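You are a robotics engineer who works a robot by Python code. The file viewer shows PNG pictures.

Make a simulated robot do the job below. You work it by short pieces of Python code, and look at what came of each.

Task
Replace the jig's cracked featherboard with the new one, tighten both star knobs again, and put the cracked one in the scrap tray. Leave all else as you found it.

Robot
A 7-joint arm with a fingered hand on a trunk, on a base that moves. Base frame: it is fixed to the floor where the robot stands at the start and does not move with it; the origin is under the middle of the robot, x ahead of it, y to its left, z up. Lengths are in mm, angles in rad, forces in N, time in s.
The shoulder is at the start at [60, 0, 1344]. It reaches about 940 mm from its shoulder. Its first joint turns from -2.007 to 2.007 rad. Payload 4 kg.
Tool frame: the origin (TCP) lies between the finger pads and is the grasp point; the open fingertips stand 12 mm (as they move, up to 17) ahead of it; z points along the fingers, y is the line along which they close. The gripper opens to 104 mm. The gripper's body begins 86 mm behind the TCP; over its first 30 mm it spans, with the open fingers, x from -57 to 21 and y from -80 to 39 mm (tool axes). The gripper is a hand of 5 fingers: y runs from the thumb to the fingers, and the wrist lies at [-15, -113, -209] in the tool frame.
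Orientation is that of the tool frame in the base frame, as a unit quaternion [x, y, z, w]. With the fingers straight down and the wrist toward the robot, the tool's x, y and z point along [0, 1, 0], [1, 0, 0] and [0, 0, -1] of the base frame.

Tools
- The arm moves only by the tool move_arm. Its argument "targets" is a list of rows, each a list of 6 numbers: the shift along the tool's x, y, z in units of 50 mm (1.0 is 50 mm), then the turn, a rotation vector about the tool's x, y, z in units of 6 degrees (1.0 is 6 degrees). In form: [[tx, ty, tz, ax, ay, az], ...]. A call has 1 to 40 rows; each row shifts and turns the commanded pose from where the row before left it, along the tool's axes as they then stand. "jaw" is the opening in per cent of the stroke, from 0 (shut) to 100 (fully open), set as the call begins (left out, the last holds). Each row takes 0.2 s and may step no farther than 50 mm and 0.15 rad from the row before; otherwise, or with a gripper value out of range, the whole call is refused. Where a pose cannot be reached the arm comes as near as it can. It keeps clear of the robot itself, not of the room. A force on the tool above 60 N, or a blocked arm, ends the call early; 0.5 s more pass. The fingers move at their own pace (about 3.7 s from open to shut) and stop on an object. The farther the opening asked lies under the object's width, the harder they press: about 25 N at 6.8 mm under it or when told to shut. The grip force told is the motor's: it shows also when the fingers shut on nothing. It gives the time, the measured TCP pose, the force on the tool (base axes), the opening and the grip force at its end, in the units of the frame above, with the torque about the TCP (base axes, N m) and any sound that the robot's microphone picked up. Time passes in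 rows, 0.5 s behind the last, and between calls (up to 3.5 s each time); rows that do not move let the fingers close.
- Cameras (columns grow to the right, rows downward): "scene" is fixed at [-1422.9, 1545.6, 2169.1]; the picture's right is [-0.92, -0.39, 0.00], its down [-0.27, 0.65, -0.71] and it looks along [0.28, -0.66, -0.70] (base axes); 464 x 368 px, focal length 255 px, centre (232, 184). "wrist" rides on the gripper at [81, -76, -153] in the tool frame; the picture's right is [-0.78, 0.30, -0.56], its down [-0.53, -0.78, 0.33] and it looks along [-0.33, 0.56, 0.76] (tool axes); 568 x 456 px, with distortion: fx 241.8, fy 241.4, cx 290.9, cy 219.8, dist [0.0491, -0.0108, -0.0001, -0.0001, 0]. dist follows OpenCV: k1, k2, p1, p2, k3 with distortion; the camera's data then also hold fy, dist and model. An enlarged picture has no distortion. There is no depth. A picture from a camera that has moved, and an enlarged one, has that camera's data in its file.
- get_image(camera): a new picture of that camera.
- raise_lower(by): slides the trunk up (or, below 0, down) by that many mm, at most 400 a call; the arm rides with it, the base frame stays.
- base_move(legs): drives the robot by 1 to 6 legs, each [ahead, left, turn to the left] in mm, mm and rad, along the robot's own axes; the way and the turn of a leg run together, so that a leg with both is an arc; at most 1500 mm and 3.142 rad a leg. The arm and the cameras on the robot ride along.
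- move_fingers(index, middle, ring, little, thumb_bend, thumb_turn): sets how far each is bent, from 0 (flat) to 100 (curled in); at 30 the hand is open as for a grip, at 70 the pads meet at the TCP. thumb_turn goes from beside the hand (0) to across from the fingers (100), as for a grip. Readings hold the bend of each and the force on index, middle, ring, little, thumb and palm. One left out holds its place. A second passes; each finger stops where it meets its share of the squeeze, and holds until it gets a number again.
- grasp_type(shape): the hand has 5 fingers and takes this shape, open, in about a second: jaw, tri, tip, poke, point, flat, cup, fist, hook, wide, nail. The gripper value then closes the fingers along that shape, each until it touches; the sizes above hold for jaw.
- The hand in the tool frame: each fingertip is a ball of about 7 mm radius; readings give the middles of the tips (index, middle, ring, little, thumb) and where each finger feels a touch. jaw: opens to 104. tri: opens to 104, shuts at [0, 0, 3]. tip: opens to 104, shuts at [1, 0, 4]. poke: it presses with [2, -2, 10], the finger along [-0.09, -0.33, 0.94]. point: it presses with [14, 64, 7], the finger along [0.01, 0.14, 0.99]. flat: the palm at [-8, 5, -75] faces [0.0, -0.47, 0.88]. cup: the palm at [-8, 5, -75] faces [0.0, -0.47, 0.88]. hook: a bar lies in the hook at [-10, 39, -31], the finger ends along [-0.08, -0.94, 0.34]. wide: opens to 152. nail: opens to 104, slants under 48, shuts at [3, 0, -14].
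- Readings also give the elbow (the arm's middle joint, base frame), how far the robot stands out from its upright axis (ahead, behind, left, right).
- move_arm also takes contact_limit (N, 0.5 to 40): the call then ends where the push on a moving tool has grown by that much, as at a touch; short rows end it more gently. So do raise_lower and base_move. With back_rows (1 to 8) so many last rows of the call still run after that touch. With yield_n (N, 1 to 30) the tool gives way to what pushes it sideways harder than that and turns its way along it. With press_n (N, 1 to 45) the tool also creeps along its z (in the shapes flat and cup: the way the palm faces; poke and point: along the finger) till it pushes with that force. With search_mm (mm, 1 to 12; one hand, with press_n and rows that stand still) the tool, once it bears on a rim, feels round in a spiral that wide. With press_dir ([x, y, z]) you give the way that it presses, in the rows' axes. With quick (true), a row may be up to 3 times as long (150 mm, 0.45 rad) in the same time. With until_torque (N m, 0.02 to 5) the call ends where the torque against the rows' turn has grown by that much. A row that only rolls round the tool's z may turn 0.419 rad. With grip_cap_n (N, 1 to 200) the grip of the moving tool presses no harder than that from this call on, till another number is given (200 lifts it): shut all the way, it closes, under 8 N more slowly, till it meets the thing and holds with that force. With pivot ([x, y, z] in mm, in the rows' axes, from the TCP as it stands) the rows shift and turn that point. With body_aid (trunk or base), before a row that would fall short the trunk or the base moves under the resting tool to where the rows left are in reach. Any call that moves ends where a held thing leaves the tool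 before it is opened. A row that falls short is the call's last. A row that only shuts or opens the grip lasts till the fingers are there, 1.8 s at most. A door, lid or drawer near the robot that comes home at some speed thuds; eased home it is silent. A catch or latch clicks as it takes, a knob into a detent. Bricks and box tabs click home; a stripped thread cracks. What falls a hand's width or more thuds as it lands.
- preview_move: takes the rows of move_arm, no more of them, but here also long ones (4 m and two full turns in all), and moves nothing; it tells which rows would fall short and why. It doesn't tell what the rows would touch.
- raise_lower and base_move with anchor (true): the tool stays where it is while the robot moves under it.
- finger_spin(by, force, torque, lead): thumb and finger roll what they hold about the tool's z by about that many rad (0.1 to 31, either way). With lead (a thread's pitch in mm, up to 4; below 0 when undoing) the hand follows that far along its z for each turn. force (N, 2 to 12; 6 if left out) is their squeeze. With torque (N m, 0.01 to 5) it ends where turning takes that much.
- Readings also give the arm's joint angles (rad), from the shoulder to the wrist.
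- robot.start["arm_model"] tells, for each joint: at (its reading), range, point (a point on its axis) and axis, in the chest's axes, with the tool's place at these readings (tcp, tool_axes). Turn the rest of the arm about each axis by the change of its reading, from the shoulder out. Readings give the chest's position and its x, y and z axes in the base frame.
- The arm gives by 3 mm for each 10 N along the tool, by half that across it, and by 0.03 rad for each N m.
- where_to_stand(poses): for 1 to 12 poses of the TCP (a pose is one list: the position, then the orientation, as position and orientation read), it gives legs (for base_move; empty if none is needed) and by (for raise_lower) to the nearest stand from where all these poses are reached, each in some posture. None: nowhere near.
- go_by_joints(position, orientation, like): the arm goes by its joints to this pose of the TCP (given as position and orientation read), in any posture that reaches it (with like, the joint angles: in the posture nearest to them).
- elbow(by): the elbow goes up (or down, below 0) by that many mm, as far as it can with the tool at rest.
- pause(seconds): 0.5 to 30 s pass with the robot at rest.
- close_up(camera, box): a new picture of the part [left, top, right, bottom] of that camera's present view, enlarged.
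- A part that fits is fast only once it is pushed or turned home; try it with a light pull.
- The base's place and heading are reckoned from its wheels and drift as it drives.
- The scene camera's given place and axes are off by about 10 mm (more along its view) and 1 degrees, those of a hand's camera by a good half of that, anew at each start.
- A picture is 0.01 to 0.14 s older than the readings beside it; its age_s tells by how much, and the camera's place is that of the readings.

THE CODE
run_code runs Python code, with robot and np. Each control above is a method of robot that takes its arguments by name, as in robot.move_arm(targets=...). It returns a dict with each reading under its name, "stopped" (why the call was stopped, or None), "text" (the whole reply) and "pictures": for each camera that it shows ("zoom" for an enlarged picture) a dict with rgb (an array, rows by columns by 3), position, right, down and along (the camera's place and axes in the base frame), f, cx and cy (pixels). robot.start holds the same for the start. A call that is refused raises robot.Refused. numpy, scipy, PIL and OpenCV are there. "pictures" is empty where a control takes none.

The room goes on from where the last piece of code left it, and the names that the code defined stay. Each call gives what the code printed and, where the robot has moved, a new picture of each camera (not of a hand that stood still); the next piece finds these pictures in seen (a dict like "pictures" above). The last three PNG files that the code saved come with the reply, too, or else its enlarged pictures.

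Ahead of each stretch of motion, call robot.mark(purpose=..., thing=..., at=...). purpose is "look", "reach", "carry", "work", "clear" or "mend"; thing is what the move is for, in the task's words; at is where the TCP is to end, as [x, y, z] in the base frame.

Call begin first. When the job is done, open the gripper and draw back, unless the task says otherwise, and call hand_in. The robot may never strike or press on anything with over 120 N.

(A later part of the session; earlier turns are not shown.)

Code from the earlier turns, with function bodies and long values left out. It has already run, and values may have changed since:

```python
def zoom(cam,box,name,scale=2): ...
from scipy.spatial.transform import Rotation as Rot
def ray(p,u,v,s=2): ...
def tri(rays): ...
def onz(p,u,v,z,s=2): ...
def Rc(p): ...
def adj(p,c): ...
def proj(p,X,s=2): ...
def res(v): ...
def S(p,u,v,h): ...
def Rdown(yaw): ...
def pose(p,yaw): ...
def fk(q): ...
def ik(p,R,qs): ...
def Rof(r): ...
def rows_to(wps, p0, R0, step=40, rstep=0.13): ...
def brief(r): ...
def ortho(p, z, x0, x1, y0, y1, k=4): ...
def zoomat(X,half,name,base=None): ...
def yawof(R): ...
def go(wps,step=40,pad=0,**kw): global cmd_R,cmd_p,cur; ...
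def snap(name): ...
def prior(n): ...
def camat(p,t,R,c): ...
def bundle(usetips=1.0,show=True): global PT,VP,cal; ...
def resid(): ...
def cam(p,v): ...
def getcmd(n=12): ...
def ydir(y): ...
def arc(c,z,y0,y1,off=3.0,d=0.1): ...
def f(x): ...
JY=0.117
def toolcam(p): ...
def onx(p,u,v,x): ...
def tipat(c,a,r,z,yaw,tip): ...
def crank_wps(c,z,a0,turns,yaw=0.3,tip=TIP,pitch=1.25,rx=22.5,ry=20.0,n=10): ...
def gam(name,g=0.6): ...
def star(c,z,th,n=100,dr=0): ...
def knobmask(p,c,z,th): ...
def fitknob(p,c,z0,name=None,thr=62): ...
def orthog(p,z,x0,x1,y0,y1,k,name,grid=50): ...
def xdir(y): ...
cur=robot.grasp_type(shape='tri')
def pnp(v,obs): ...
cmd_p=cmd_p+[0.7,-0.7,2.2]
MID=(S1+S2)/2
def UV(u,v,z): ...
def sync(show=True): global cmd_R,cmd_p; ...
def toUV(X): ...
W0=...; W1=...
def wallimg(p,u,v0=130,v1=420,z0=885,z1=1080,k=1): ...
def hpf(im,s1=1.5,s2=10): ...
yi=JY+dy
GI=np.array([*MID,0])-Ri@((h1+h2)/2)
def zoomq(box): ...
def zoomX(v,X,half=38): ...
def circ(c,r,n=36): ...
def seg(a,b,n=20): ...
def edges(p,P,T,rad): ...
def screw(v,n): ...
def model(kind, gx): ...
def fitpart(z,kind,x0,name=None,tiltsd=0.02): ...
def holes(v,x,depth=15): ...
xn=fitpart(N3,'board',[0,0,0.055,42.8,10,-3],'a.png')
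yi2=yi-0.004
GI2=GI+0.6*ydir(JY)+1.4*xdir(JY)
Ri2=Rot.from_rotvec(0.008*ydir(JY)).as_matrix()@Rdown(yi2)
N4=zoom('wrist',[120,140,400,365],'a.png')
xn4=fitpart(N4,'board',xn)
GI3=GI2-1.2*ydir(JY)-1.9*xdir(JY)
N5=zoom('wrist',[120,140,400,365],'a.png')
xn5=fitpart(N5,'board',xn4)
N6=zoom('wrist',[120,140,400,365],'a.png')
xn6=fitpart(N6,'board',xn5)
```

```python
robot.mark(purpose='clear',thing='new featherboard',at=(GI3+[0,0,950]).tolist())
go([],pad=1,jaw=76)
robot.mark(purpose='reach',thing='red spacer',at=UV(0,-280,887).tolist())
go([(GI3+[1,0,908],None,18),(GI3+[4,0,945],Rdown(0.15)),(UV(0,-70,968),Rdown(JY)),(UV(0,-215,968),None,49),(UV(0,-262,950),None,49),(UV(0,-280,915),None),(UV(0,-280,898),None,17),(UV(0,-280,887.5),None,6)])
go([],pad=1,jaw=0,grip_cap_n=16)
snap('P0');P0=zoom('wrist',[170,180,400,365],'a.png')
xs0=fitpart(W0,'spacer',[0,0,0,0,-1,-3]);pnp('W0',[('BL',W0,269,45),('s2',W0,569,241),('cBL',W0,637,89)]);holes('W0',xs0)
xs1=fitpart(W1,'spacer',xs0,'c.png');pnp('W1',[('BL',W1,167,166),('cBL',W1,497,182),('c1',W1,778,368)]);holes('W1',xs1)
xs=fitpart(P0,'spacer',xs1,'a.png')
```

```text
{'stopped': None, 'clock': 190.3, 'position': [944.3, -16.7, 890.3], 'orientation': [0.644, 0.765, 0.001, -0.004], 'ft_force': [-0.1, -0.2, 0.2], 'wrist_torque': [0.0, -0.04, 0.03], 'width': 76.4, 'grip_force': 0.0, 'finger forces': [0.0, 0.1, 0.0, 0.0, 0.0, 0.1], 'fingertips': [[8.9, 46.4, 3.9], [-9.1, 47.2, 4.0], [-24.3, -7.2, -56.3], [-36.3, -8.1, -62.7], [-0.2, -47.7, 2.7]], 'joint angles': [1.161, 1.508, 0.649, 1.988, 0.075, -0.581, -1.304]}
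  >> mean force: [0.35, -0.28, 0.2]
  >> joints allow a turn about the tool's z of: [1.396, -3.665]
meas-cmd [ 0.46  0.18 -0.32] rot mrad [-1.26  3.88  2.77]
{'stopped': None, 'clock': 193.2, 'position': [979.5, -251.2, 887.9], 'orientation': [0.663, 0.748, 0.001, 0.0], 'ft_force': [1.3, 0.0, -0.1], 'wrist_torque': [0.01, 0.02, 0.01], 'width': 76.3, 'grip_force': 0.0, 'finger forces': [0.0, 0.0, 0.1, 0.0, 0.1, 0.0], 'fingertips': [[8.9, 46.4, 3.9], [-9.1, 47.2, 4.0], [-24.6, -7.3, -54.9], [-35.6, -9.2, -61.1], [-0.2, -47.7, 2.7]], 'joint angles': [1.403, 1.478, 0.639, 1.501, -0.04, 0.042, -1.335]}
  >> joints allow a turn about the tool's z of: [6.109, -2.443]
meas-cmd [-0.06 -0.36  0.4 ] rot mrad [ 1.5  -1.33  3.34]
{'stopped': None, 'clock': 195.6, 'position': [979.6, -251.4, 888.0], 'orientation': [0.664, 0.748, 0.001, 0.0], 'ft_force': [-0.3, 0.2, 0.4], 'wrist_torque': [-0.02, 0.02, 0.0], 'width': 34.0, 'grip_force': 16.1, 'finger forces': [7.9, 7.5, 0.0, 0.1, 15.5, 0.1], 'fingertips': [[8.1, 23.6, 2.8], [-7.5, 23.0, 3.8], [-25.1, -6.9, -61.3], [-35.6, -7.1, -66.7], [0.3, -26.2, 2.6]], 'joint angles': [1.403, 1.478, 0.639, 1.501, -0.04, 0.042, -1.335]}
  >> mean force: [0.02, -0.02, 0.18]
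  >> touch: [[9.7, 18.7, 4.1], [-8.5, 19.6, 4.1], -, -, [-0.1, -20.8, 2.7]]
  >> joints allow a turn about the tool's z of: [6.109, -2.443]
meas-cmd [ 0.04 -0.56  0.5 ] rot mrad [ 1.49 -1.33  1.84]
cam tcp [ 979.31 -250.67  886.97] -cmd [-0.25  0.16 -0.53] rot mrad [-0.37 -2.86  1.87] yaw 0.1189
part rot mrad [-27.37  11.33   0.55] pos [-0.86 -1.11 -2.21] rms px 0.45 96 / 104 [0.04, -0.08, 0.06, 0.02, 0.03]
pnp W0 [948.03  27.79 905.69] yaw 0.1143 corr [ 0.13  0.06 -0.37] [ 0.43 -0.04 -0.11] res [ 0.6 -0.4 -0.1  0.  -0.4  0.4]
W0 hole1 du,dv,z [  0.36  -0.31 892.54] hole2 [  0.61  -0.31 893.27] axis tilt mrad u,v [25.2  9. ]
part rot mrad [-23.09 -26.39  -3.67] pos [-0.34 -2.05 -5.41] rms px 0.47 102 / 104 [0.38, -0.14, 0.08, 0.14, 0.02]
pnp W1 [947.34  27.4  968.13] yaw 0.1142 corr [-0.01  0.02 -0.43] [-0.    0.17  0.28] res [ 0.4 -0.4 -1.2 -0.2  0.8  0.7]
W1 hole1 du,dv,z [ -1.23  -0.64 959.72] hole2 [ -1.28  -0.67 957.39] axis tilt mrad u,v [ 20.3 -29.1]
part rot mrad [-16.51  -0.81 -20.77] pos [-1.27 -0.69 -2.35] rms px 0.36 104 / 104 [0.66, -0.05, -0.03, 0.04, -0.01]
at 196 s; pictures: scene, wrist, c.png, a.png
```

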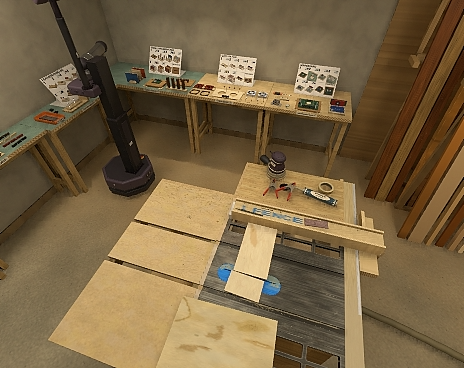

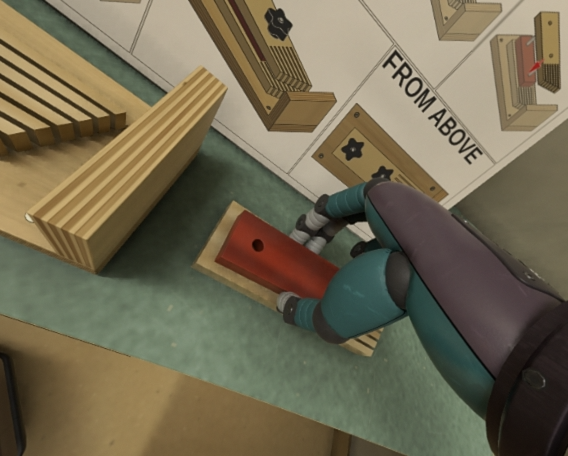

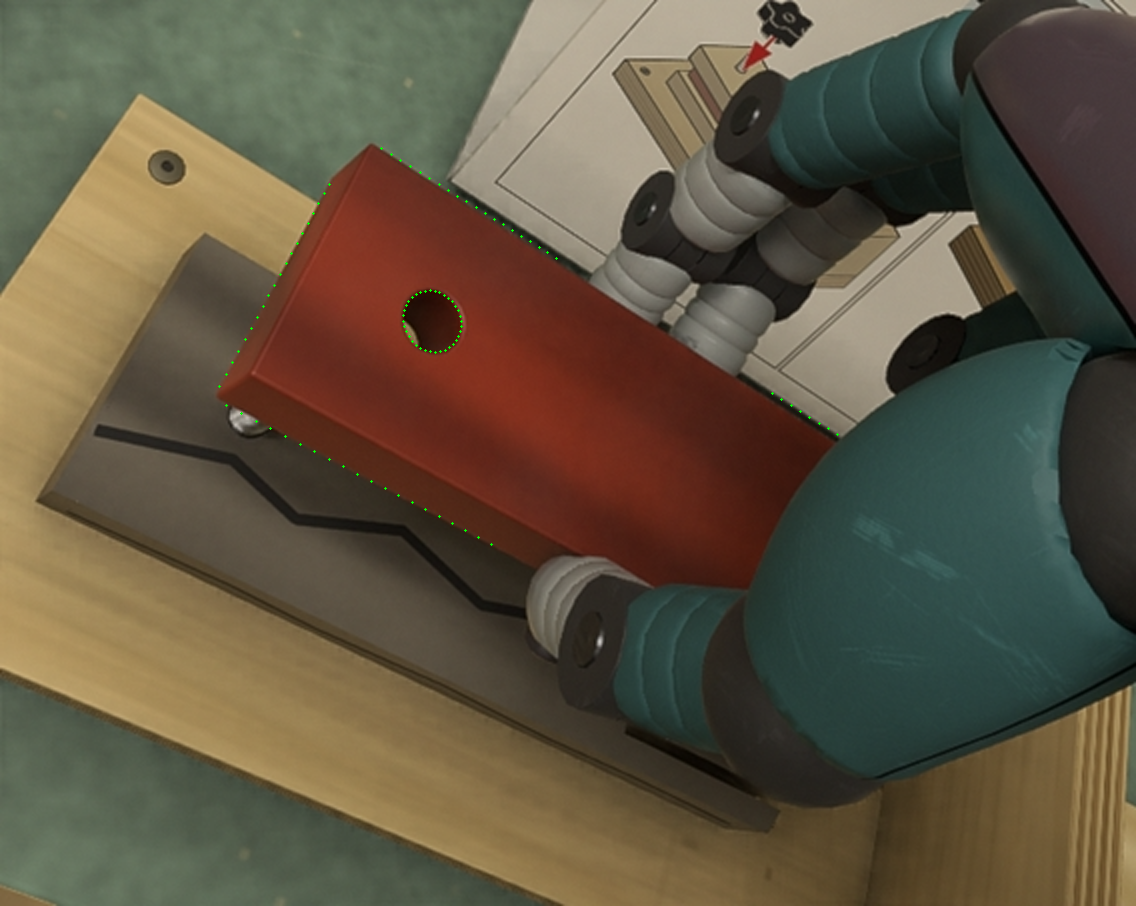

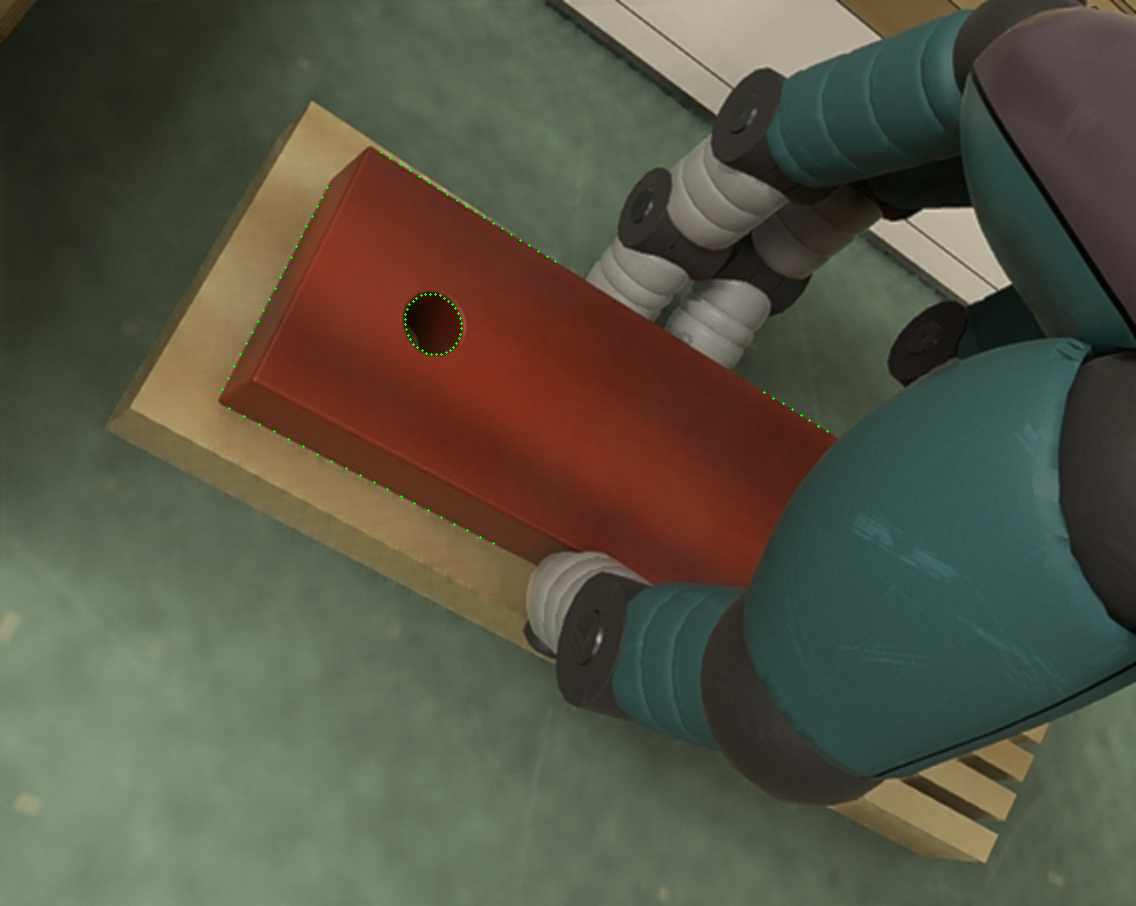

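```python
def model(kind,gx):
    if kind=='board':
        L=[circ([40,0,0],4.45),circ([-40,0,0],4.45),seg([63,28,0],[gx+25,28,0]),seg([63,-28,0],[gx+22,-28,0]),seg([65,-26,0],[65,26,0]),seg([63,-28,15],[gx+15,-28,15],10)]
    else:
        L=[circ([40,0,0],4.7),seg([58,19.8,0.2],[gx+25,19.8,0.2]),seg([gx-18,19.8,0.2],[gx-35,19.8,0.2],12),seg([58,-19.8,TH],[gx+12,-19.8,TH]),seg([59.8,-18,TH],[59.8,18,TH])]
    return np.vstack([l[0] for l in L]),np.vstack([l[1] for l in L]),np.concatenate([[i]*len(l[0]) for i,l in enumerate(L)])
for TH in (13.8,14.3,14.8):
    print(TH);a=fitpart(W0,'spacer',[0,0,0,0,-1,-3],tiltsd=0.001);holes('W0',a);fitpart(W1,'spacer',[0,0,0,0,-1,-3],tiltsd=0.001);xs=fitpart(P0,'spacer',[0,0,0,0,-1,-3],tiltsd=0.001)
ys=JY+xs[2];Rs=Rdown(ys);GS=np.array([*MID,0])-Rs@np.array([xs[3],xs[4],0]);print(GS,ys)
robot.mark(purpose='carry',thing='red spacer',at=[GS[0],GS[1],906])
go([(UV(0,-280,900),None,12),(UV(0,-278,930),None),(UV(0,-268,960),None),(UV(0,-235,976),None),(UV(0,-30,977),Rs,45),(GS+[0,0,973],None),(GS+[0,0,964],None,4.5)])
snap('P1');P1=zoom('wrist',[170,180,400,365],'a.png')
xs=fitpart(P1,'spacer',xs,'a.png',tiltsd=0.001);pnp('P1',[screw('P1',n) for n in('FL','BL','FR')]);holes('P1',xs)
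```

```text
13.8
part rot mrad [1.17 1.46 6.37] pos [ 0.06 -2.47 -5.17] rms px 0.37 95 / 108 [-0.31, -0.12, -0.03, 0.01, 0.11]
W0 hole1 du,dv,z [ -1.66   0.48 895.9 ] hole2 [ -0.94   0.47 895.83] axis tilt mrad u,v [-3.3 -0.8]
part rot mrad [ -0.33 -19.42  -8.53] pos [ 0.28 -2.79 -7.04] rms px 0.51 106 / 108 [-0.32, 0.02, 0.36, 0.03, 0.04]
part rot mrad [  0.65  -0.24 -20.94] pos [-0.49 -1.78 -4.61] rms px 0.13 108 / 108 [-0.15, -0.04, 0.04, -0.06, -0.01]
14.3
part rot mrad [0.26 1.29 6.33] pos [-0.14 -2.14 -4.61] rms px 0.35 95 / 108 [-0.23, -0.08, -0.01, 0.05, 0.12]
W0 hole1 du,dv,z [ -1.32   0.27 895.34] hole2 [ -0.6    0.27 895.26] axis tilt mrad u,v [-2.4 -1. ]
part rot mrad [ -0.95 -18.85  -9.21] pos [ 0.09 -2.46 -6.48] rms px 0.52 106 / 108 [-0.28, 0.1, 0.36, 0.13, 0.04]
part rot mrad [ -0.16  -0.26 -21.16] pos [-0.68 -1.45 -4.04] rms px 0.11 108 / 108 [-0.09, 0.01, 0.04, -0.01, -0.01]
14.8
part rot mrad [-0.19  1.37  6.23] pos [-0.33 -1.79 -4.03] rms px 0.33 94 / 108 [-0.06, -0.07, -0.01, 0.08, 0.12]
W0 hole1 du,dv,z [ -0.96   0.08 894.77] hole2 [ -0.25   0.08 894.69] axis tilt mrad u,v [-2.  -0.9]
part rot mrad [ -3.68 -18.03 -10.23] pos [-0.09 -2.13 -5.89] rms px 0.49 104 / 108 [-0.23, 0.09, 0.35, 0.18, 0.03]
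part rot mrad [ -1.54  -0.34 -21.41] pos [-0.87 -1.11 -3.47] rms px 0.13 108 / 108 [-0.03, 0.07, 0.05, 0.04, -0.01]
[947.9   28.22   0.  ] 0.09559119449909154
{'stopped': None, 'clock': 198.9, 'position': [948.6, 30.0, 964.3], 'orientation': [0.671, 0.742, 0.001, 0.001], 'ft_force': [-0.3, -0.2, -1.0], 'wrist_torque': [0.02, 0.02, 0.0], 'width': 33.8, 'grip_force': 15.5, 'finger forces': [8.0, 7.2, 0.0, 0.1, 15.1, 0.0], 'fingertips': [[8.1, 23.6, 2.8], [-7.5, 23.0, 3.8], [-24.8, -5.0, -66.3], [-36.5, -5.2, -70.3], [1.7, -25.6, 2.3]], 'joint angles': [1.025, 1.309, 0.738, 2.159, 0.304, -0.724, -1.211]}
  >> touch: [[9.2, 18.4, 4.3], [-8.4, 19.9, 3.8], -, -, [0.4, -22.1, 3.7]]
  >> joints allow a turn about the tool's z of: [2.967, -3.84]
meas-cmd [0.7  1.78 0.3 ] rot mrad [ 0.14 -2.82  4.82]
cam tcp [948.53  29.77 964.14] -cmd [0.63 1.55 0.14] rot mrad [-1.43 -4.01  3.22] yaw 0.0988
part rot mrad [ -8.2  -32.37 -15.34] pos [ 0.19 -1.58 -6.04] rms px 0.49 103 / 108 [-0.25, -0.05, 0.36, 0.18, 0.08]
pnp P1 [948.41  30.25 964.65] yaw 0.0999 corr [-0.4   0.2   0.26] [0.07 0.92 0.5 ] res [ 0.  -0.2 -0.4  0.1  0.3  0.1]
P1 hole1 du,dv,z [  0.37   2.54 957.05] hole2 [  0.53   2.5  954.35] axis tilt mrad u,v [ 11.  -33.8]
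at 199 s; pictures: scene, wrist, a.png
```

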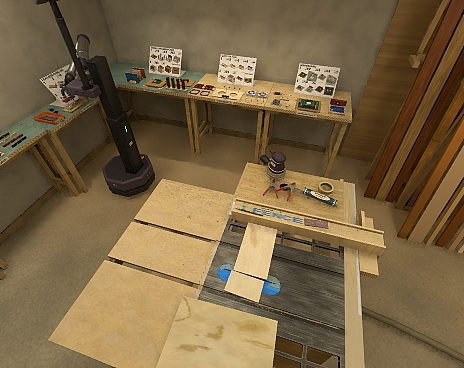

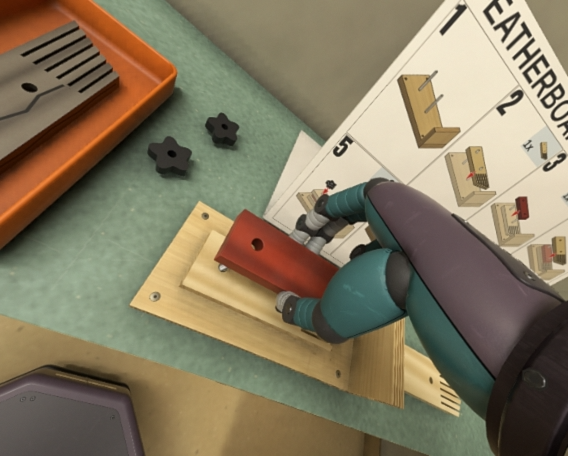

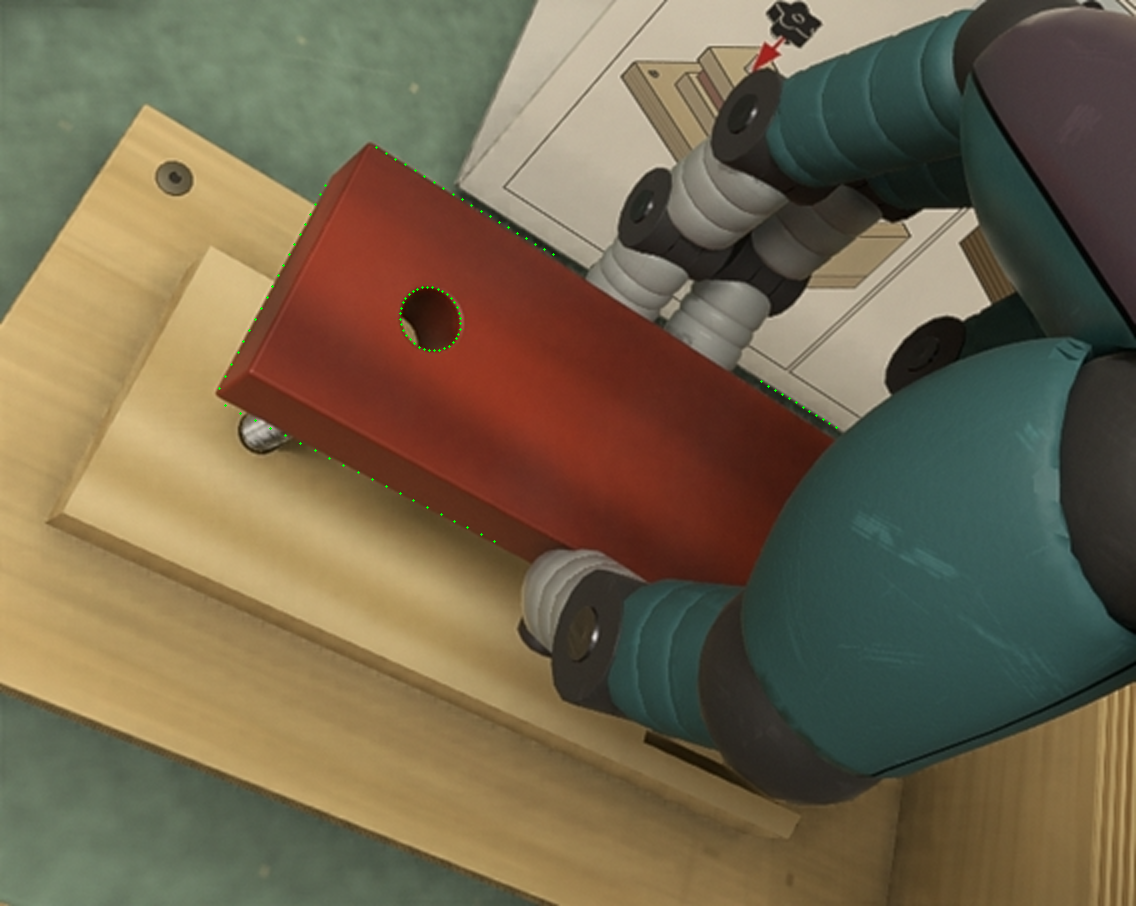

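```python
TH=15.0
def red(z):
    q=dict(z);a=z['rgb'].astype(float);r=np.clip((a[...,0]-1.3*a[...,1])*2+40,0,255);q['rgb']=np.dstack([r]*3).astype('u1');return q
a=fitpart(red(W0),'spacer',[0,0,0,0,-1,-3],tiltsd=0.003);holes('W0',a)
a=fitpart(red(W1),'spacer',[0,0,0,0,-1,-3],tiltsd=0.003);holes('W1',a)
a=fitpart(red(P0),'spacer',[0,0,0,0,-1,-3],tiltsd=0.003)
xs=fitpart(red(P1),'spacer',a,tiltsd=0.003);holes('P1',xs)
```

```text
part rot mrad [-2.28  3.56  4.73] pos [-0.43 -1.5  -3.5 ] rms px 0.32 86 / 108 [-0.28, 0.03, 0.0, 0.03, 0.08]
W0 hole1 du,dv,z [ -0.59   0.01 894.14] hole2 [  0.01   0.01 894.24] axis tilt mrad u,v [0.1 1.2]
part rot mrad [-5.24 -1.72 -3.59] pos [-0.68 -1.55 -3.35] rms px 0.31 100 / 108 [-0.39, 0.03, 0.02, 0.01, 0.04]
W1 hole1 du,dv,z [ -1.    -0.64 956.67] hole2 [ -1.06  -0.64 956.31] axis tilt mrad u,v [ 2.5 -4.4]
part rot mrad [ -7.07  -0.41 -21.28] pos [-1.02 -0.93 -3.04] rms px 0.28 98 / 108 [-0.34, 0.0, 0.07, 0.01, 0.02]
part rot mrad [-10.39  -8.24  -4.51] pos [-0.56 -1.05 -2.93] rms px 0.31 99 / 108 [-0.39, 0.05, 0.02, 0.0, 0.01]
P1 hole1 du,dv,z [  0.5    2.12 952.97] hole2 [  1.51   2.11 952.2 ] axis tilt mrad u,v [13.3 -9.8]
at 199 s; pictures: none, as the robot has not moved
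```

```python
GS2=GS-0.8*ydir(JY)-1.4*xdir(JY);ys2=ys+0.011
go([(GS2+[0,0,959.8],Rdown(ys2),1.2)])
snap('P2');P2=zoomq([170,180,400,365])
xs=fitpart(red(P2),'spacer',xs,tiltsd=0.003);pnp('P2',[screw('P2',n) for n in('FL','BL','FR')]);e=holes('P2',xs)
if max(np.hypot(*(h[:2]+[0.2,0])) for h in e)<1.1:
    go([(GS2+[0,0,950],None,1.6)],contact_limit=4)
    if cur['stopped']: sync()
    snap('P3');P3=zoomq([170,180,400,365])
    xs=fitpart(red(P3),'spacer',xs,tiltsd=0.003);pnp('P3',[screw('P3',n) for n in('FL','BL','FR')]);e=holes('P3',xs)
_=zoom('wrist',[170,180,400,365],'a.png',1)
```

```text
{'stopped': None, 'clock': 200.1, 'position': [948.7, 28.8, 959.3], 'orientation': [0.667, 0.745, 0.001, 0.0], 'ft_force': [0.2, -0.3, 0.6], 'wrist_torque': [-0.01, 0.05, 0.03], 'width': 33.8, 'grip_force': 16.3, 'finger forces': [8.0, 7.2, 0.0, 0.0, 15.1, 0.1], 'fingertips': [[8.1, 23.6, 2.8], [-7.5, 23.0, 3.8], [-24.8, -5.0, -66.3], [-36.5, -5.2, -70.3], [1.7, -25.6, 2.3]], 'joint angles': [1.026, 1.323, 0.728, 2.147, 0.283, -0.716, -1.213]}
  >> touch: [[9.4, 18.4, 3.8], [-8.4, 18.1, 4.0], -, -, [0.8, -21.5, 2.5]]
  >> joints allow a turn about the tool's z of: [2.793, -3.84]
meas-cmd [ 1.43  2.06 -0.5 ] rot mrad [ 1.49 -1.34  3.78]
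cam tcp [947.57  28.73 958.43] -cmd [ 0.3   1.99 -1.37] rot mrad [-0.69 -3.34  1.06] yaw 0.1077
part rot mrad [-8.09 -8.   -4.58] pos [-0.56 -1.01 -2.86] rms px 0.31 99 / 108 [-0.4, 0.02, 0.04, -0.02, 0.02]
pnp P2 [948.41  28.91 958.96] yaw 0.1085 corr [-0.03  0.03 -0.53] [ 0.56  0.82 -0.21] res [ 0.1 -0.4 -0.3  0.2  0.   0.1]
P2 hole1 du,dv,z [  0.69   0.8  947.14] hole2 [  1.01   0.8  946.51] axis tilt mrad u,v [10.4 -7.9]
at 200 s; pictures: scene, wrist, a.png
```

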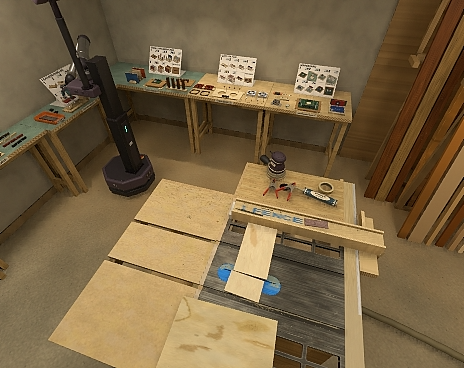

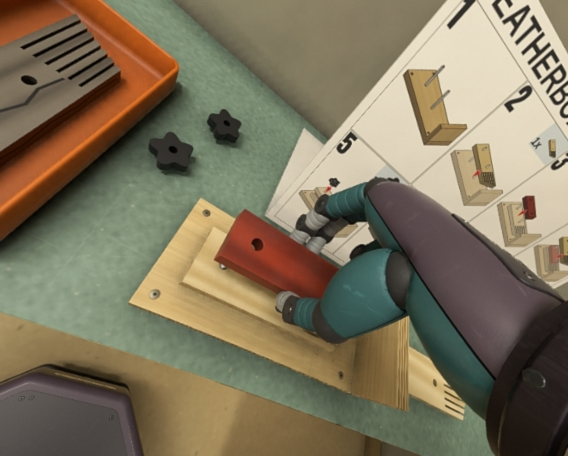

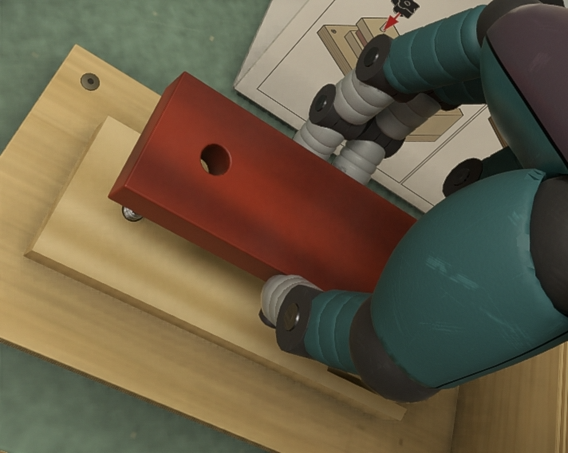

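```python
GS3=GS2-0.9*ydir(JY)-0.7*xdir(JY)
go([(GS3+[0,0,959.5],Rdown(ys2+0.003),0.7),(GS3+[0,0,953],None,1.4),(GS3+[0,0,946],None,3.5),(GS3+[0,0,911],None,5),(GS3+[0,0,903],None,1.5)],contact_limit=5)
if cur['stopped']: sync()
snap('P3');P3=zoom('wrist',[170,180,400,365],'a.png')
xs=fitpart(red(P3),'spacer',xs,tiltsd=0.003);pnp('P3',[screw('P3',n) for n in('FL','BL')]);e=holes('P3',xs)
```

```text
{'stopped': "stopped in row 22: the force on the tool changed by as much as was asked; the commanded pose now lies on the row's line, as far along as the tool got", 'clock': 205.3, 'position': [947.6, 26.8, 905.9], 'orientation': [0.666, 0.746, 0.0, 0.001], 'ft_force': [1.4, -0.2, 0.7], 'wrist_torque': [0.02, -0.02, 0.03], 'width': 33.1, 'grip_force': 15.8, 'finger forces': [8.4, 7.6, 0.1, 0.0, 15.2, 0.0], 'fingertips': [[8.1, 23.6, 2.8], [-8.7, 22.3, 4.6], [-25.6, -4.5, -65.1], [-36.5, -5.2, -70.3], [1.7, -25.6, 2.3]], 'joint angles': [1.021, 1.485, 0.667, 2.049, 0.159, -0.742, -1.204]}
  >> touch: [[9.0, 18.9, 4.1], [-8.8, 18.8, 4.6], -, -, [0.4, -21.0, 3.3]]
  >> joints allow a turn about the tool's z of: [1.571, -3.84]
  >> stopped in row 22: the force on the tool changed by as much as was asked; the commanded pose now lies on the row's line, as far along as the tool got
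meas-cmd [1.14 0.86 2.9 ] rot mrad [-1.33 -1.49  3.6 ]
sync [947.29  26.48 904.77] was [946.46  25.94 903.  ] [-0.61  0.16  1.15]
cam tcp [946.55  26.75 904.09] -cmd [ 0.09  0.81 -0.69] rot mrad [ 1.87 -2.62  1.99] yaw 0.1116
part rot mrad [-1.48 -0.55 -6.91] pos [-0.72 -0.91 -3.12] rms px 0.28 90 / 108 [0.08, 0.04, -0.01, -0.01, -0.03]
pnp P3 [947.24  27.31 905.4 ] yaw 0.1104 corr [ 0.23 -0.24 -1.95] [0.37 0.81 0.48] res [-0.7 -0.4  0.8  0.3]
P3 hole1 du,dv,z [ -0.49  -0.71 893.53] hole2 [ -0.51  -0.71 893.5 ] axis tilt mrad u,v [ 3.8 -0.3]
at 205 s; pictures: scene, wrist, a.png
```

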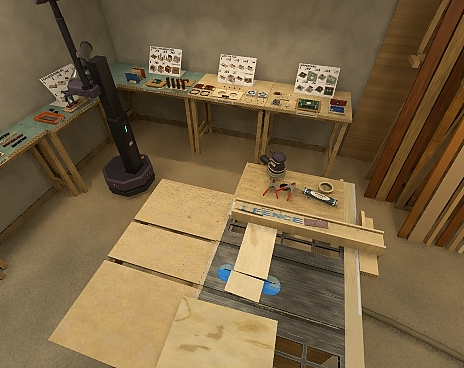

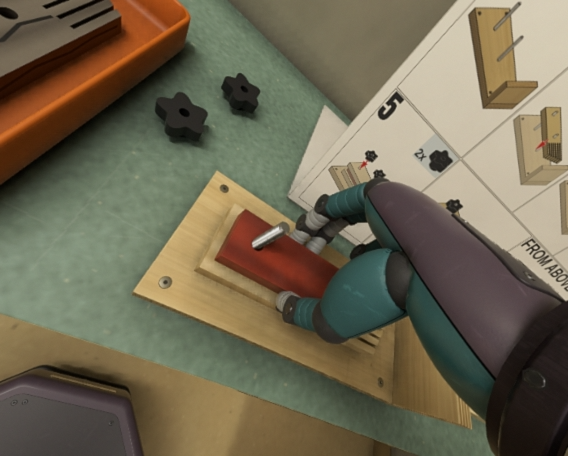

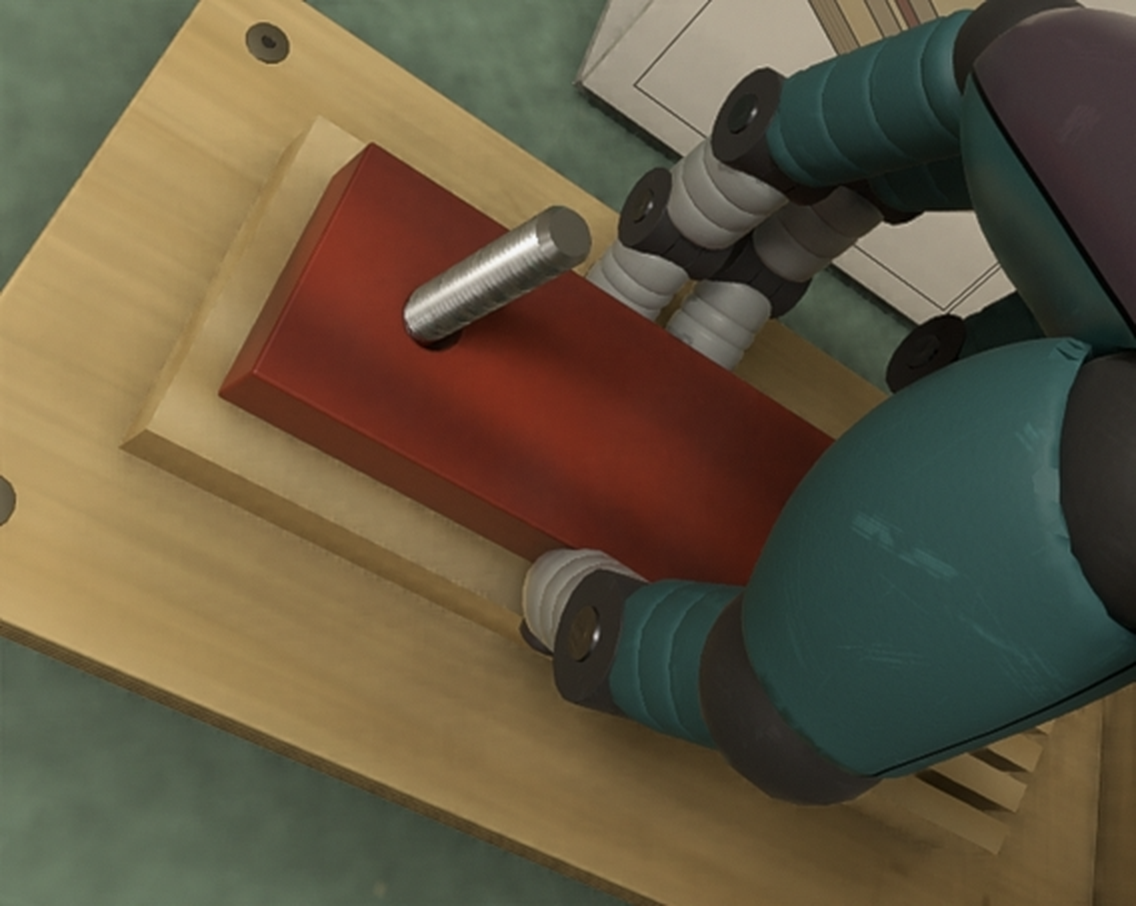

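```python
cmd_p=cmd_p+[0.7,0.7,0];h=cmd_p*[1,1,0]
robot.mark(purpose='clear',thing='red spacer',at=(h+[0,0,950]).tolist())
go([],pad=1,jaw=55)
robot.mark(purpose='reach',thing='upper (sound) featherboard',at=UV(0,-295,874).tolist())
go([(h+[0,0,925],None,21),(h+[0,-3,957],Rdown(JY)),(UV(0,-35,969),None),(UV(0,-225,968),None,49),(UV(0,-272,948),None,49),(UV(0.5,-294,915),None),(UV(0.5,-295,888),None,27),(UV(0.5,-295,874.2),None,7)],jaw=76)
go([],pad=1,jaw=0,grip_cap_n=18)
snap('Q0');Q0=zoom('wrist',[170,180,400,365],'b.png',1)
xq=fitpart(Q0,'board',[0,0,0,18.5,-0.7,-2.6],tiltsd=0.003)
assert cur['width']>44
yq=JY+xq[2]*0.5;Rq=Rdown(yq);GQ=np.array([*MID,0])-Rq@np.array([xq[3],xq[4],0])-0.8*xdir(JY);print(GQ,yq)
robot.mark(purpose='carry',thing='upper (sound) featherboard',at=[GQ[0],GQ[1],921])
go([(UV(0.5,-295,888),None,14),(UV(0,-295,925),None),(UV(0,-288,962),None),(UV(0,-255,977),None),(UV(0,-45,977),Rq,45),(GQ+[0,0,973],None),(GQ+[0,0,964.5],None,4.5)])
snap('Q1');Q1=zoomq([170,180,400,365])
xq=fitpart(Q1,'board',xq,'a.png',tiltsd=0.005);pnp('Q1',[screw('Q1',n) for n in('FL','BL','FR')]);e=holes('Q1',xq)
```

```text
{'stopped': None, 'clock': 206.9, 'position': [947.3, 27.0, 905.9], 'orientation': [0.667, 0.745, 0.0, 0.0], 'ft_force': [-0.3, 0.5, 0.6], 'wrist_torque': [0.04, -0.03, -0.01], 'width': 56.6, 'grip_force': 0.1, 'finger forces': [0.0, 0.0, 0.0, 0.1, 0.0, 0.0], 'fingertips': [[9.5, 34.6, 4.1], [-8.4, 36.6, 4.5], [-25.1, -6.6, -55.7], [-35.6, -8.3, -62.1], [-0.6, -36.0, 3.3]], 'joint angles': [1.023, 1.485, 0.667, 2.049, 0.159, -0.744, -1.204]}
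  >> mean force: [0.24, -0.09, 0.04]
  >> joints allow a turn about the tool's z of: [1.571, -3.84]
meas-cmd [0.14 0.36 1.13] rot mrad [0.   0.   0.78]
{'stopped': None, 'clock': 210.1, 'position': [980.4, -265.6, 875.9], 'orientation': [0.664, 0.748, 0.001, -0.001], 'ft_force': [0.2, -0.2, -0.5], 'wrist_torque': [-0.01, -0.02, -0.01], 'width': 78.3, 'grip_force': 0.0, 'finger forces': [0.1, 0.0, 0.0, 0.1, 0.1, 0.0], 'fingertips': [[7.8, 45.2, 4.6], [-7.6, 47.8, 3.7], [-25.1, -6.6, -55.7], [-35.6, -8.3, -62.1], [-0.1, -46.4, 3.2]], 'joint angles': [1.405, 1.518, 0.637, 1.429, 0.003, 0.08, -1.405]}
  >> joints allow a turn about the tool's z of: [6.109, -2.443]
meas-cmd [-1.41  0.07  1.7 ] rot mrad [2.82 0.17 1.84]
{'stopped': None, 'clock': 212.4, 'position': [980.4, -265.5, 875.8], 'orientation': [0.664, 0.748, 0.001, -0.001], 'ft_force': [-0.3, -0.2, 0.2], 'wrist_torque': [-0.03, 0.02, -0.01], 'width': 48.4, 'grip_force': 18.0, 'finger forces': [8.3, 8.8, 0.0, 0.1, 17.3, 0.1], 'fingertips': [[7.8, 30.4, 3.8], [-9.8, 30.6, 3.8], [-24.7, -7.0, -62.1], [-36.0, -8.0, -66.5], [0.2, -34.0, 3.4]], 'joint angles': [1.405, 1.518, 0.637, 1.431, 0.003, 0.079, -1.405]}
  >> mean force: [-0.15, -0.05, 0.09]
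  >> touch: [[8.7, 26.3, 4.1], [-8.8, 25.8, 4.0], -, -, [-0.4, -29.5, 3.6]]
  >> joints allow a turn about the tool's z of: [6.109, -2.443]
meas-cmd [-1.41  0.17  1.6 ] rot mrad [2.82 0.17 1.84]
cam tcp [ 981.36 -265.64  875.25] -cmd [-0.44  0.03  1.05] rot mrad [-1.16 -0.78  0.11] yaw 0.1171
part rot mrad [-0.6  -0.15  8.31] pos [17.8  -1.26 -0.71] rms px 0.07 142 / 142 [0.07, 0.08, -0.01, 0.02, 0.05, 0.05]
[950.37   8.94   0.  ] 0.12115486974640165
{'stopped': None, 'clock': 215.2, 'position': [952.5, 10.1, 966.7], 'orientation': [0.662, 0.749, 0.001, -0.001], 'ft_force': [-0.3, -0.8, -0.5], 'wrist_torque': [0.03, 0.02, 0.0], 'width': 48.5, 'grip_force': 17.8, 'finger forces': [8.2, 8.8, 0.0, 0.0, 17.1, 0.0], 'fingertips': [[7.8, 30.4, 3.8], [-9.8, 30.6, 3.8], [-25.1, -3.5, -65.5], [-36.8, -5.9, -70.9], [0.2, -34.0, 3.4]], 'joint angles': [1.054, 1.271, 0.707, 2.14, 0.262, -0.632, -1.203]}
  >> touch: [[8.9, 27.2, 3.8], [-9.6, 25.6, 4.4], -, -, [-0.4, -29.8, 3.2]]
  >> joints allow a turn about the tool's z of: [4.538, -3.84]
meas-cmd [2.13 1.16 2.2 ] rot mrad [2.82 0.17 2.01]
cam tcp [950.89   9.02 965.98] -cmd [0.52 0.09 1.48] rot mrad [-0.63 -0.4   2.82] yaw 0.124
part rot mrad [-0.45 26.19 -0.39] pos [17.54 -1.34 -1.08] rms px 0.10 141 / 142 [0.09, 0.07, 0.02, 0.03, -0.01, -0.09]
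pnp Q1 [951.18  10.13 966.28] yaw 0.1249 corr [-0.59  0.32  1.31] [-0.08  0.77  0.56] res [ 0.5 -0.1 -1.  -0.1  0.4  0.1]
Q1 hole1 du,dv,z [  1.13   0.44 951.31] hole2 [  0.47   0.41 953.44] axis tilt mrad u,v [ 0.1 26.7]
at 215 s; pictures: scene, wrist, b.png, a.png
```

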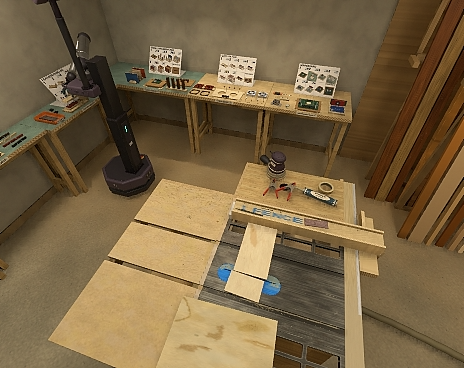

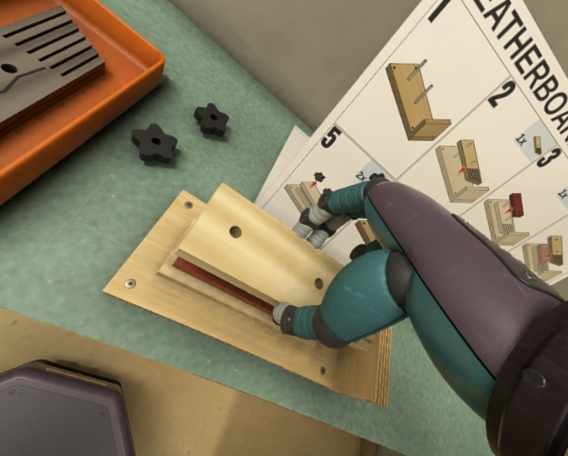

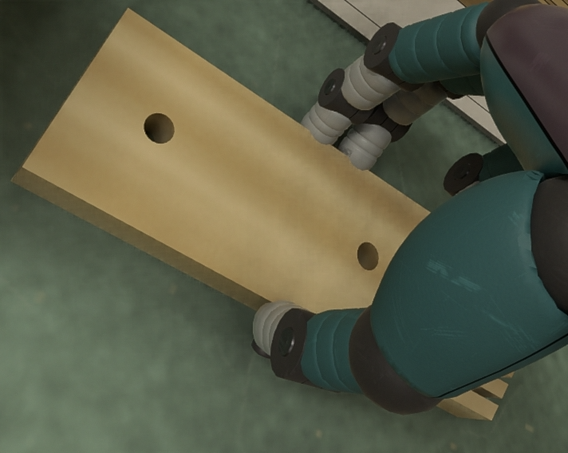

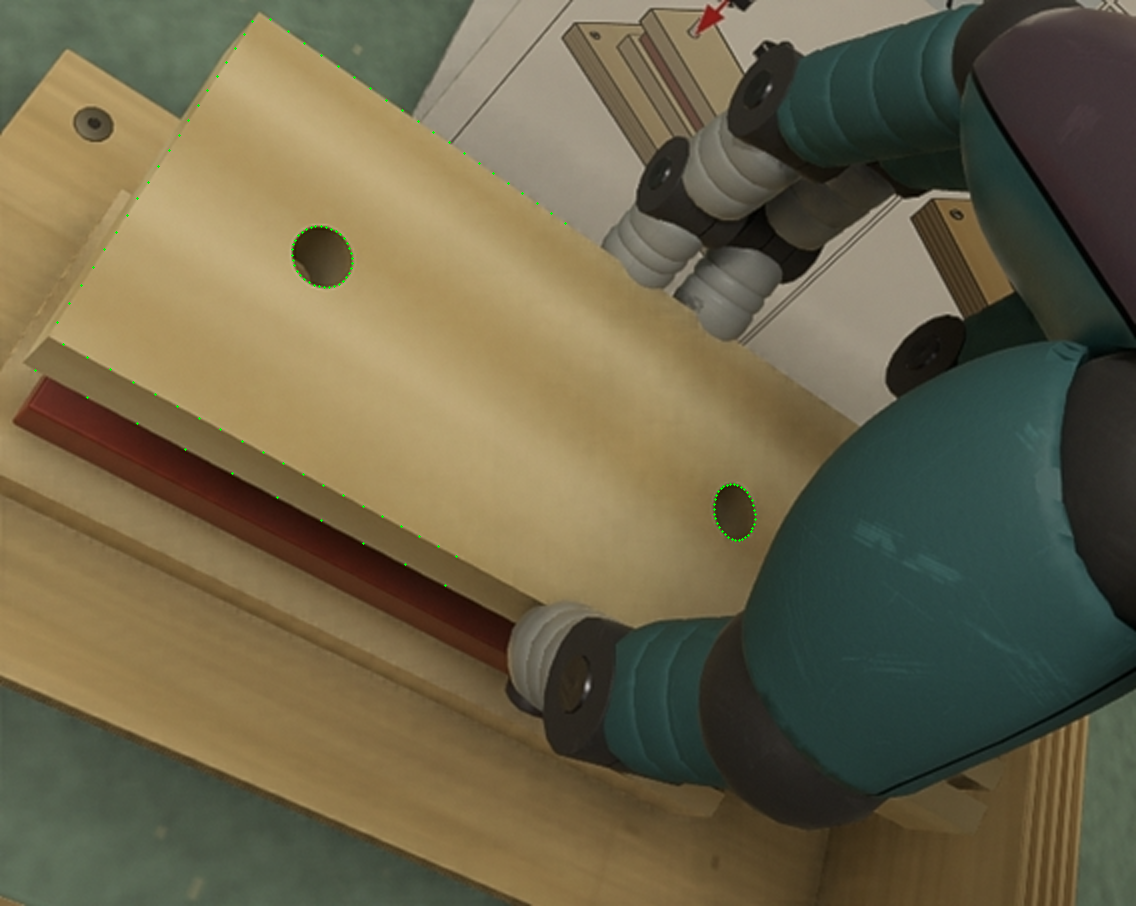

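```python
GQ2=GQ-0.8*ydir(JY)-0.2*xdir(JY);Rq2=Rot.from_rotvec(-0.015*ydir(JY)).as_matrix()@Rdown(yq-0.006)
go([(GQ2+[0,0,960.3],Rq2,1.2)])
snap('Q2');Q2=zoomq([170,180,400,365])
xq=fitpart(Q2,'board',xq,tiltsd=0.01);pnp('Q2',[screw('Q2',n) for n in('FL','BL','FR')]);e=holes('Q2',xq)
m=(e[0]+e[1])/2
if max(np.hypot(*h[:2]) for h in e)<1.8:
    GQ3=GQ2-0.85*(m[0]*ydir(JY)+m[1]*xdir(JY))
    go([(GQ3+[0,0,959.8],None,0.8),(GQ3+[0,0,953],None,1.4),(GQ3+[0,0,946],None,3.5),(GQ3+[0,0,927],None,5),(GQ3+[0,0,918],None,1.5)],contact_limit=5)
    if cur['stopped']: sync()
    snap('Q3');Q3=zoom('wrist',[170,180,400,365],'a.png')
    xq=fitpart(Q3,'board',xq,tiltsd=0.01);pnp('Q3',[screw('Q3',n) for n in('FL','BL')]);e=holes('Q3',xq)
```

```text
{'stopped': None, 'clock': 216.6, 'position': [950.0, 9.3, 962.0], 'orientation': [0.663, 0.748, -0.004, 0.005], 'ft_force': [0.1, -0.4, -0.5], 'wrist_torque': [0.02, 0.03, -0.01], 'width': 48.5, 'grip_force': 17.9, 'finger forces': [8.3, 8.8, 0.1, 0.0, 17.0, 0.0], 'fingertips': [[7.8, 30.4, 3.8], [-9.8, 30.6, 3.8], [-25.1, -3.5, -65.5], [-36.8, -5.9, -70.9], [0.2, -34.0, 3.4]], 'joint angles': [1.047, 1.288, 0.698, 2.138, 0.25, -0.665, -1.199]}
  >> touch: [[8.8, 26.5, 4.2], [-9.4, 25.9, 4.1], -, -, [-0.2, -30.4, 2.4]]
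  >> joints allow a turn about the tool's z of: [3.491, -3.84]
meas-cmd [0.4  0.66 1.7 ] rot mrad [ 2.26 -0.36  5.19]
cam tcp [949.78   9.98 959.79] -cmd [ 0.18  1.34 -0.51] rot mrad [ 1.33 -3.    2.12] yaw 0.1173
part rot mrad [-0.17 26.56 -0.4 ] pos [17.54 -1.34 -1.08] rms px 0.10 141 / 142 [0.08, 0.07, 0.01, 0.02, -0.01, -0.07]
pnp Q2 [949.96   9.43 960.76] yaw 0.1176 corr [ 0.07  0.09 -1.24] [0.17 0.12 0.06] res [ 0.6 -0.3 -0.6 -0.2 -0.1  0.5]
Q2 hole1 du,dv,z [ -0.3   -0.31 946.08] hole2 [ -0.38  -0.31 947.14] axis tilt mrad u,v [ 2.  13.2]
{'stopped': "stopped in row 18: the force on the tool changed by as much as was asked; the commanded pose now lies on the row's line, as far along as the tool got", 'clock': 220.7, 'position': [949.7, 9.7, 923.9], 'orientation': [0.664, 0.748, -0.004, 0.006], 'ft_force': [0.4, -1.4, 0.5], 'wrist_torque': [0.01, 0.04, 0.01], 'width': 48.5, 'grip_force': 18.2, 'finger forces': [8.2, 9.2, 0.0, 0.0, 17.3, 0.0], 'fingertips': [[8.7, 30.8, 4.2], [-9.8, 30.6, 3.8], [-25.1, -3.5, -65.5], [-36.8, -5.9, -70.9], [0.2, -34.0, 3.4]], 'joint angles': [1.04, 1.408, 0.663, 2.07, 0.175, -0.695, -1.201]}
  >> touch: [[8.3, 25.6, 4.2], [-9.2, 26.1, 4.3], -, -, [-0.7, -30.0, 2.9]]
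  >> joints allow a turn about the tool's z of: [2.094, -3.84]
  >> stopped in row 18: the force on the tool changed by as much as was asked; the commanded pose now lies on the row's line, as far along as the tool got
meas-cmd [-0.16  0.76  5.9 ] rot mrad [ 0.94 -1.86  3.7 ]
sync [949.9    9.16 923.16] was [949.86   8.94 918.  ] [-0.17 -0.02  1.06]
cam tcp [950.2    9.17 923.07] -cmd [ 0.34  0.23 -0.09] rot mrad [ 1.38 -3.95  3.09] yaw 0.1182
part rot mrad [-0.67 15.57 -2.46] pos [17.49 -1.36 -0.91] rms px 0.40 129 / 142 [-0.02, 0.08, 0.03, 0.02, -0.07, -0.09]
pnp Q3 [949.84   9.87 923.46] yaw 0.1174 corr [ 0.12  0.02 -1.17] [-0.08  0.59  0.08] res [-0.4 -0.3  0.5  0.3]
Q3 hole1 du,dv,z [ -0.28  -0.09 909.05] hole2 [ -0.51  -0.09 909.17] axis tilt mrad u,v [3.7 1.5]
at 221 s; pictures: scene, wrist, a.png
```

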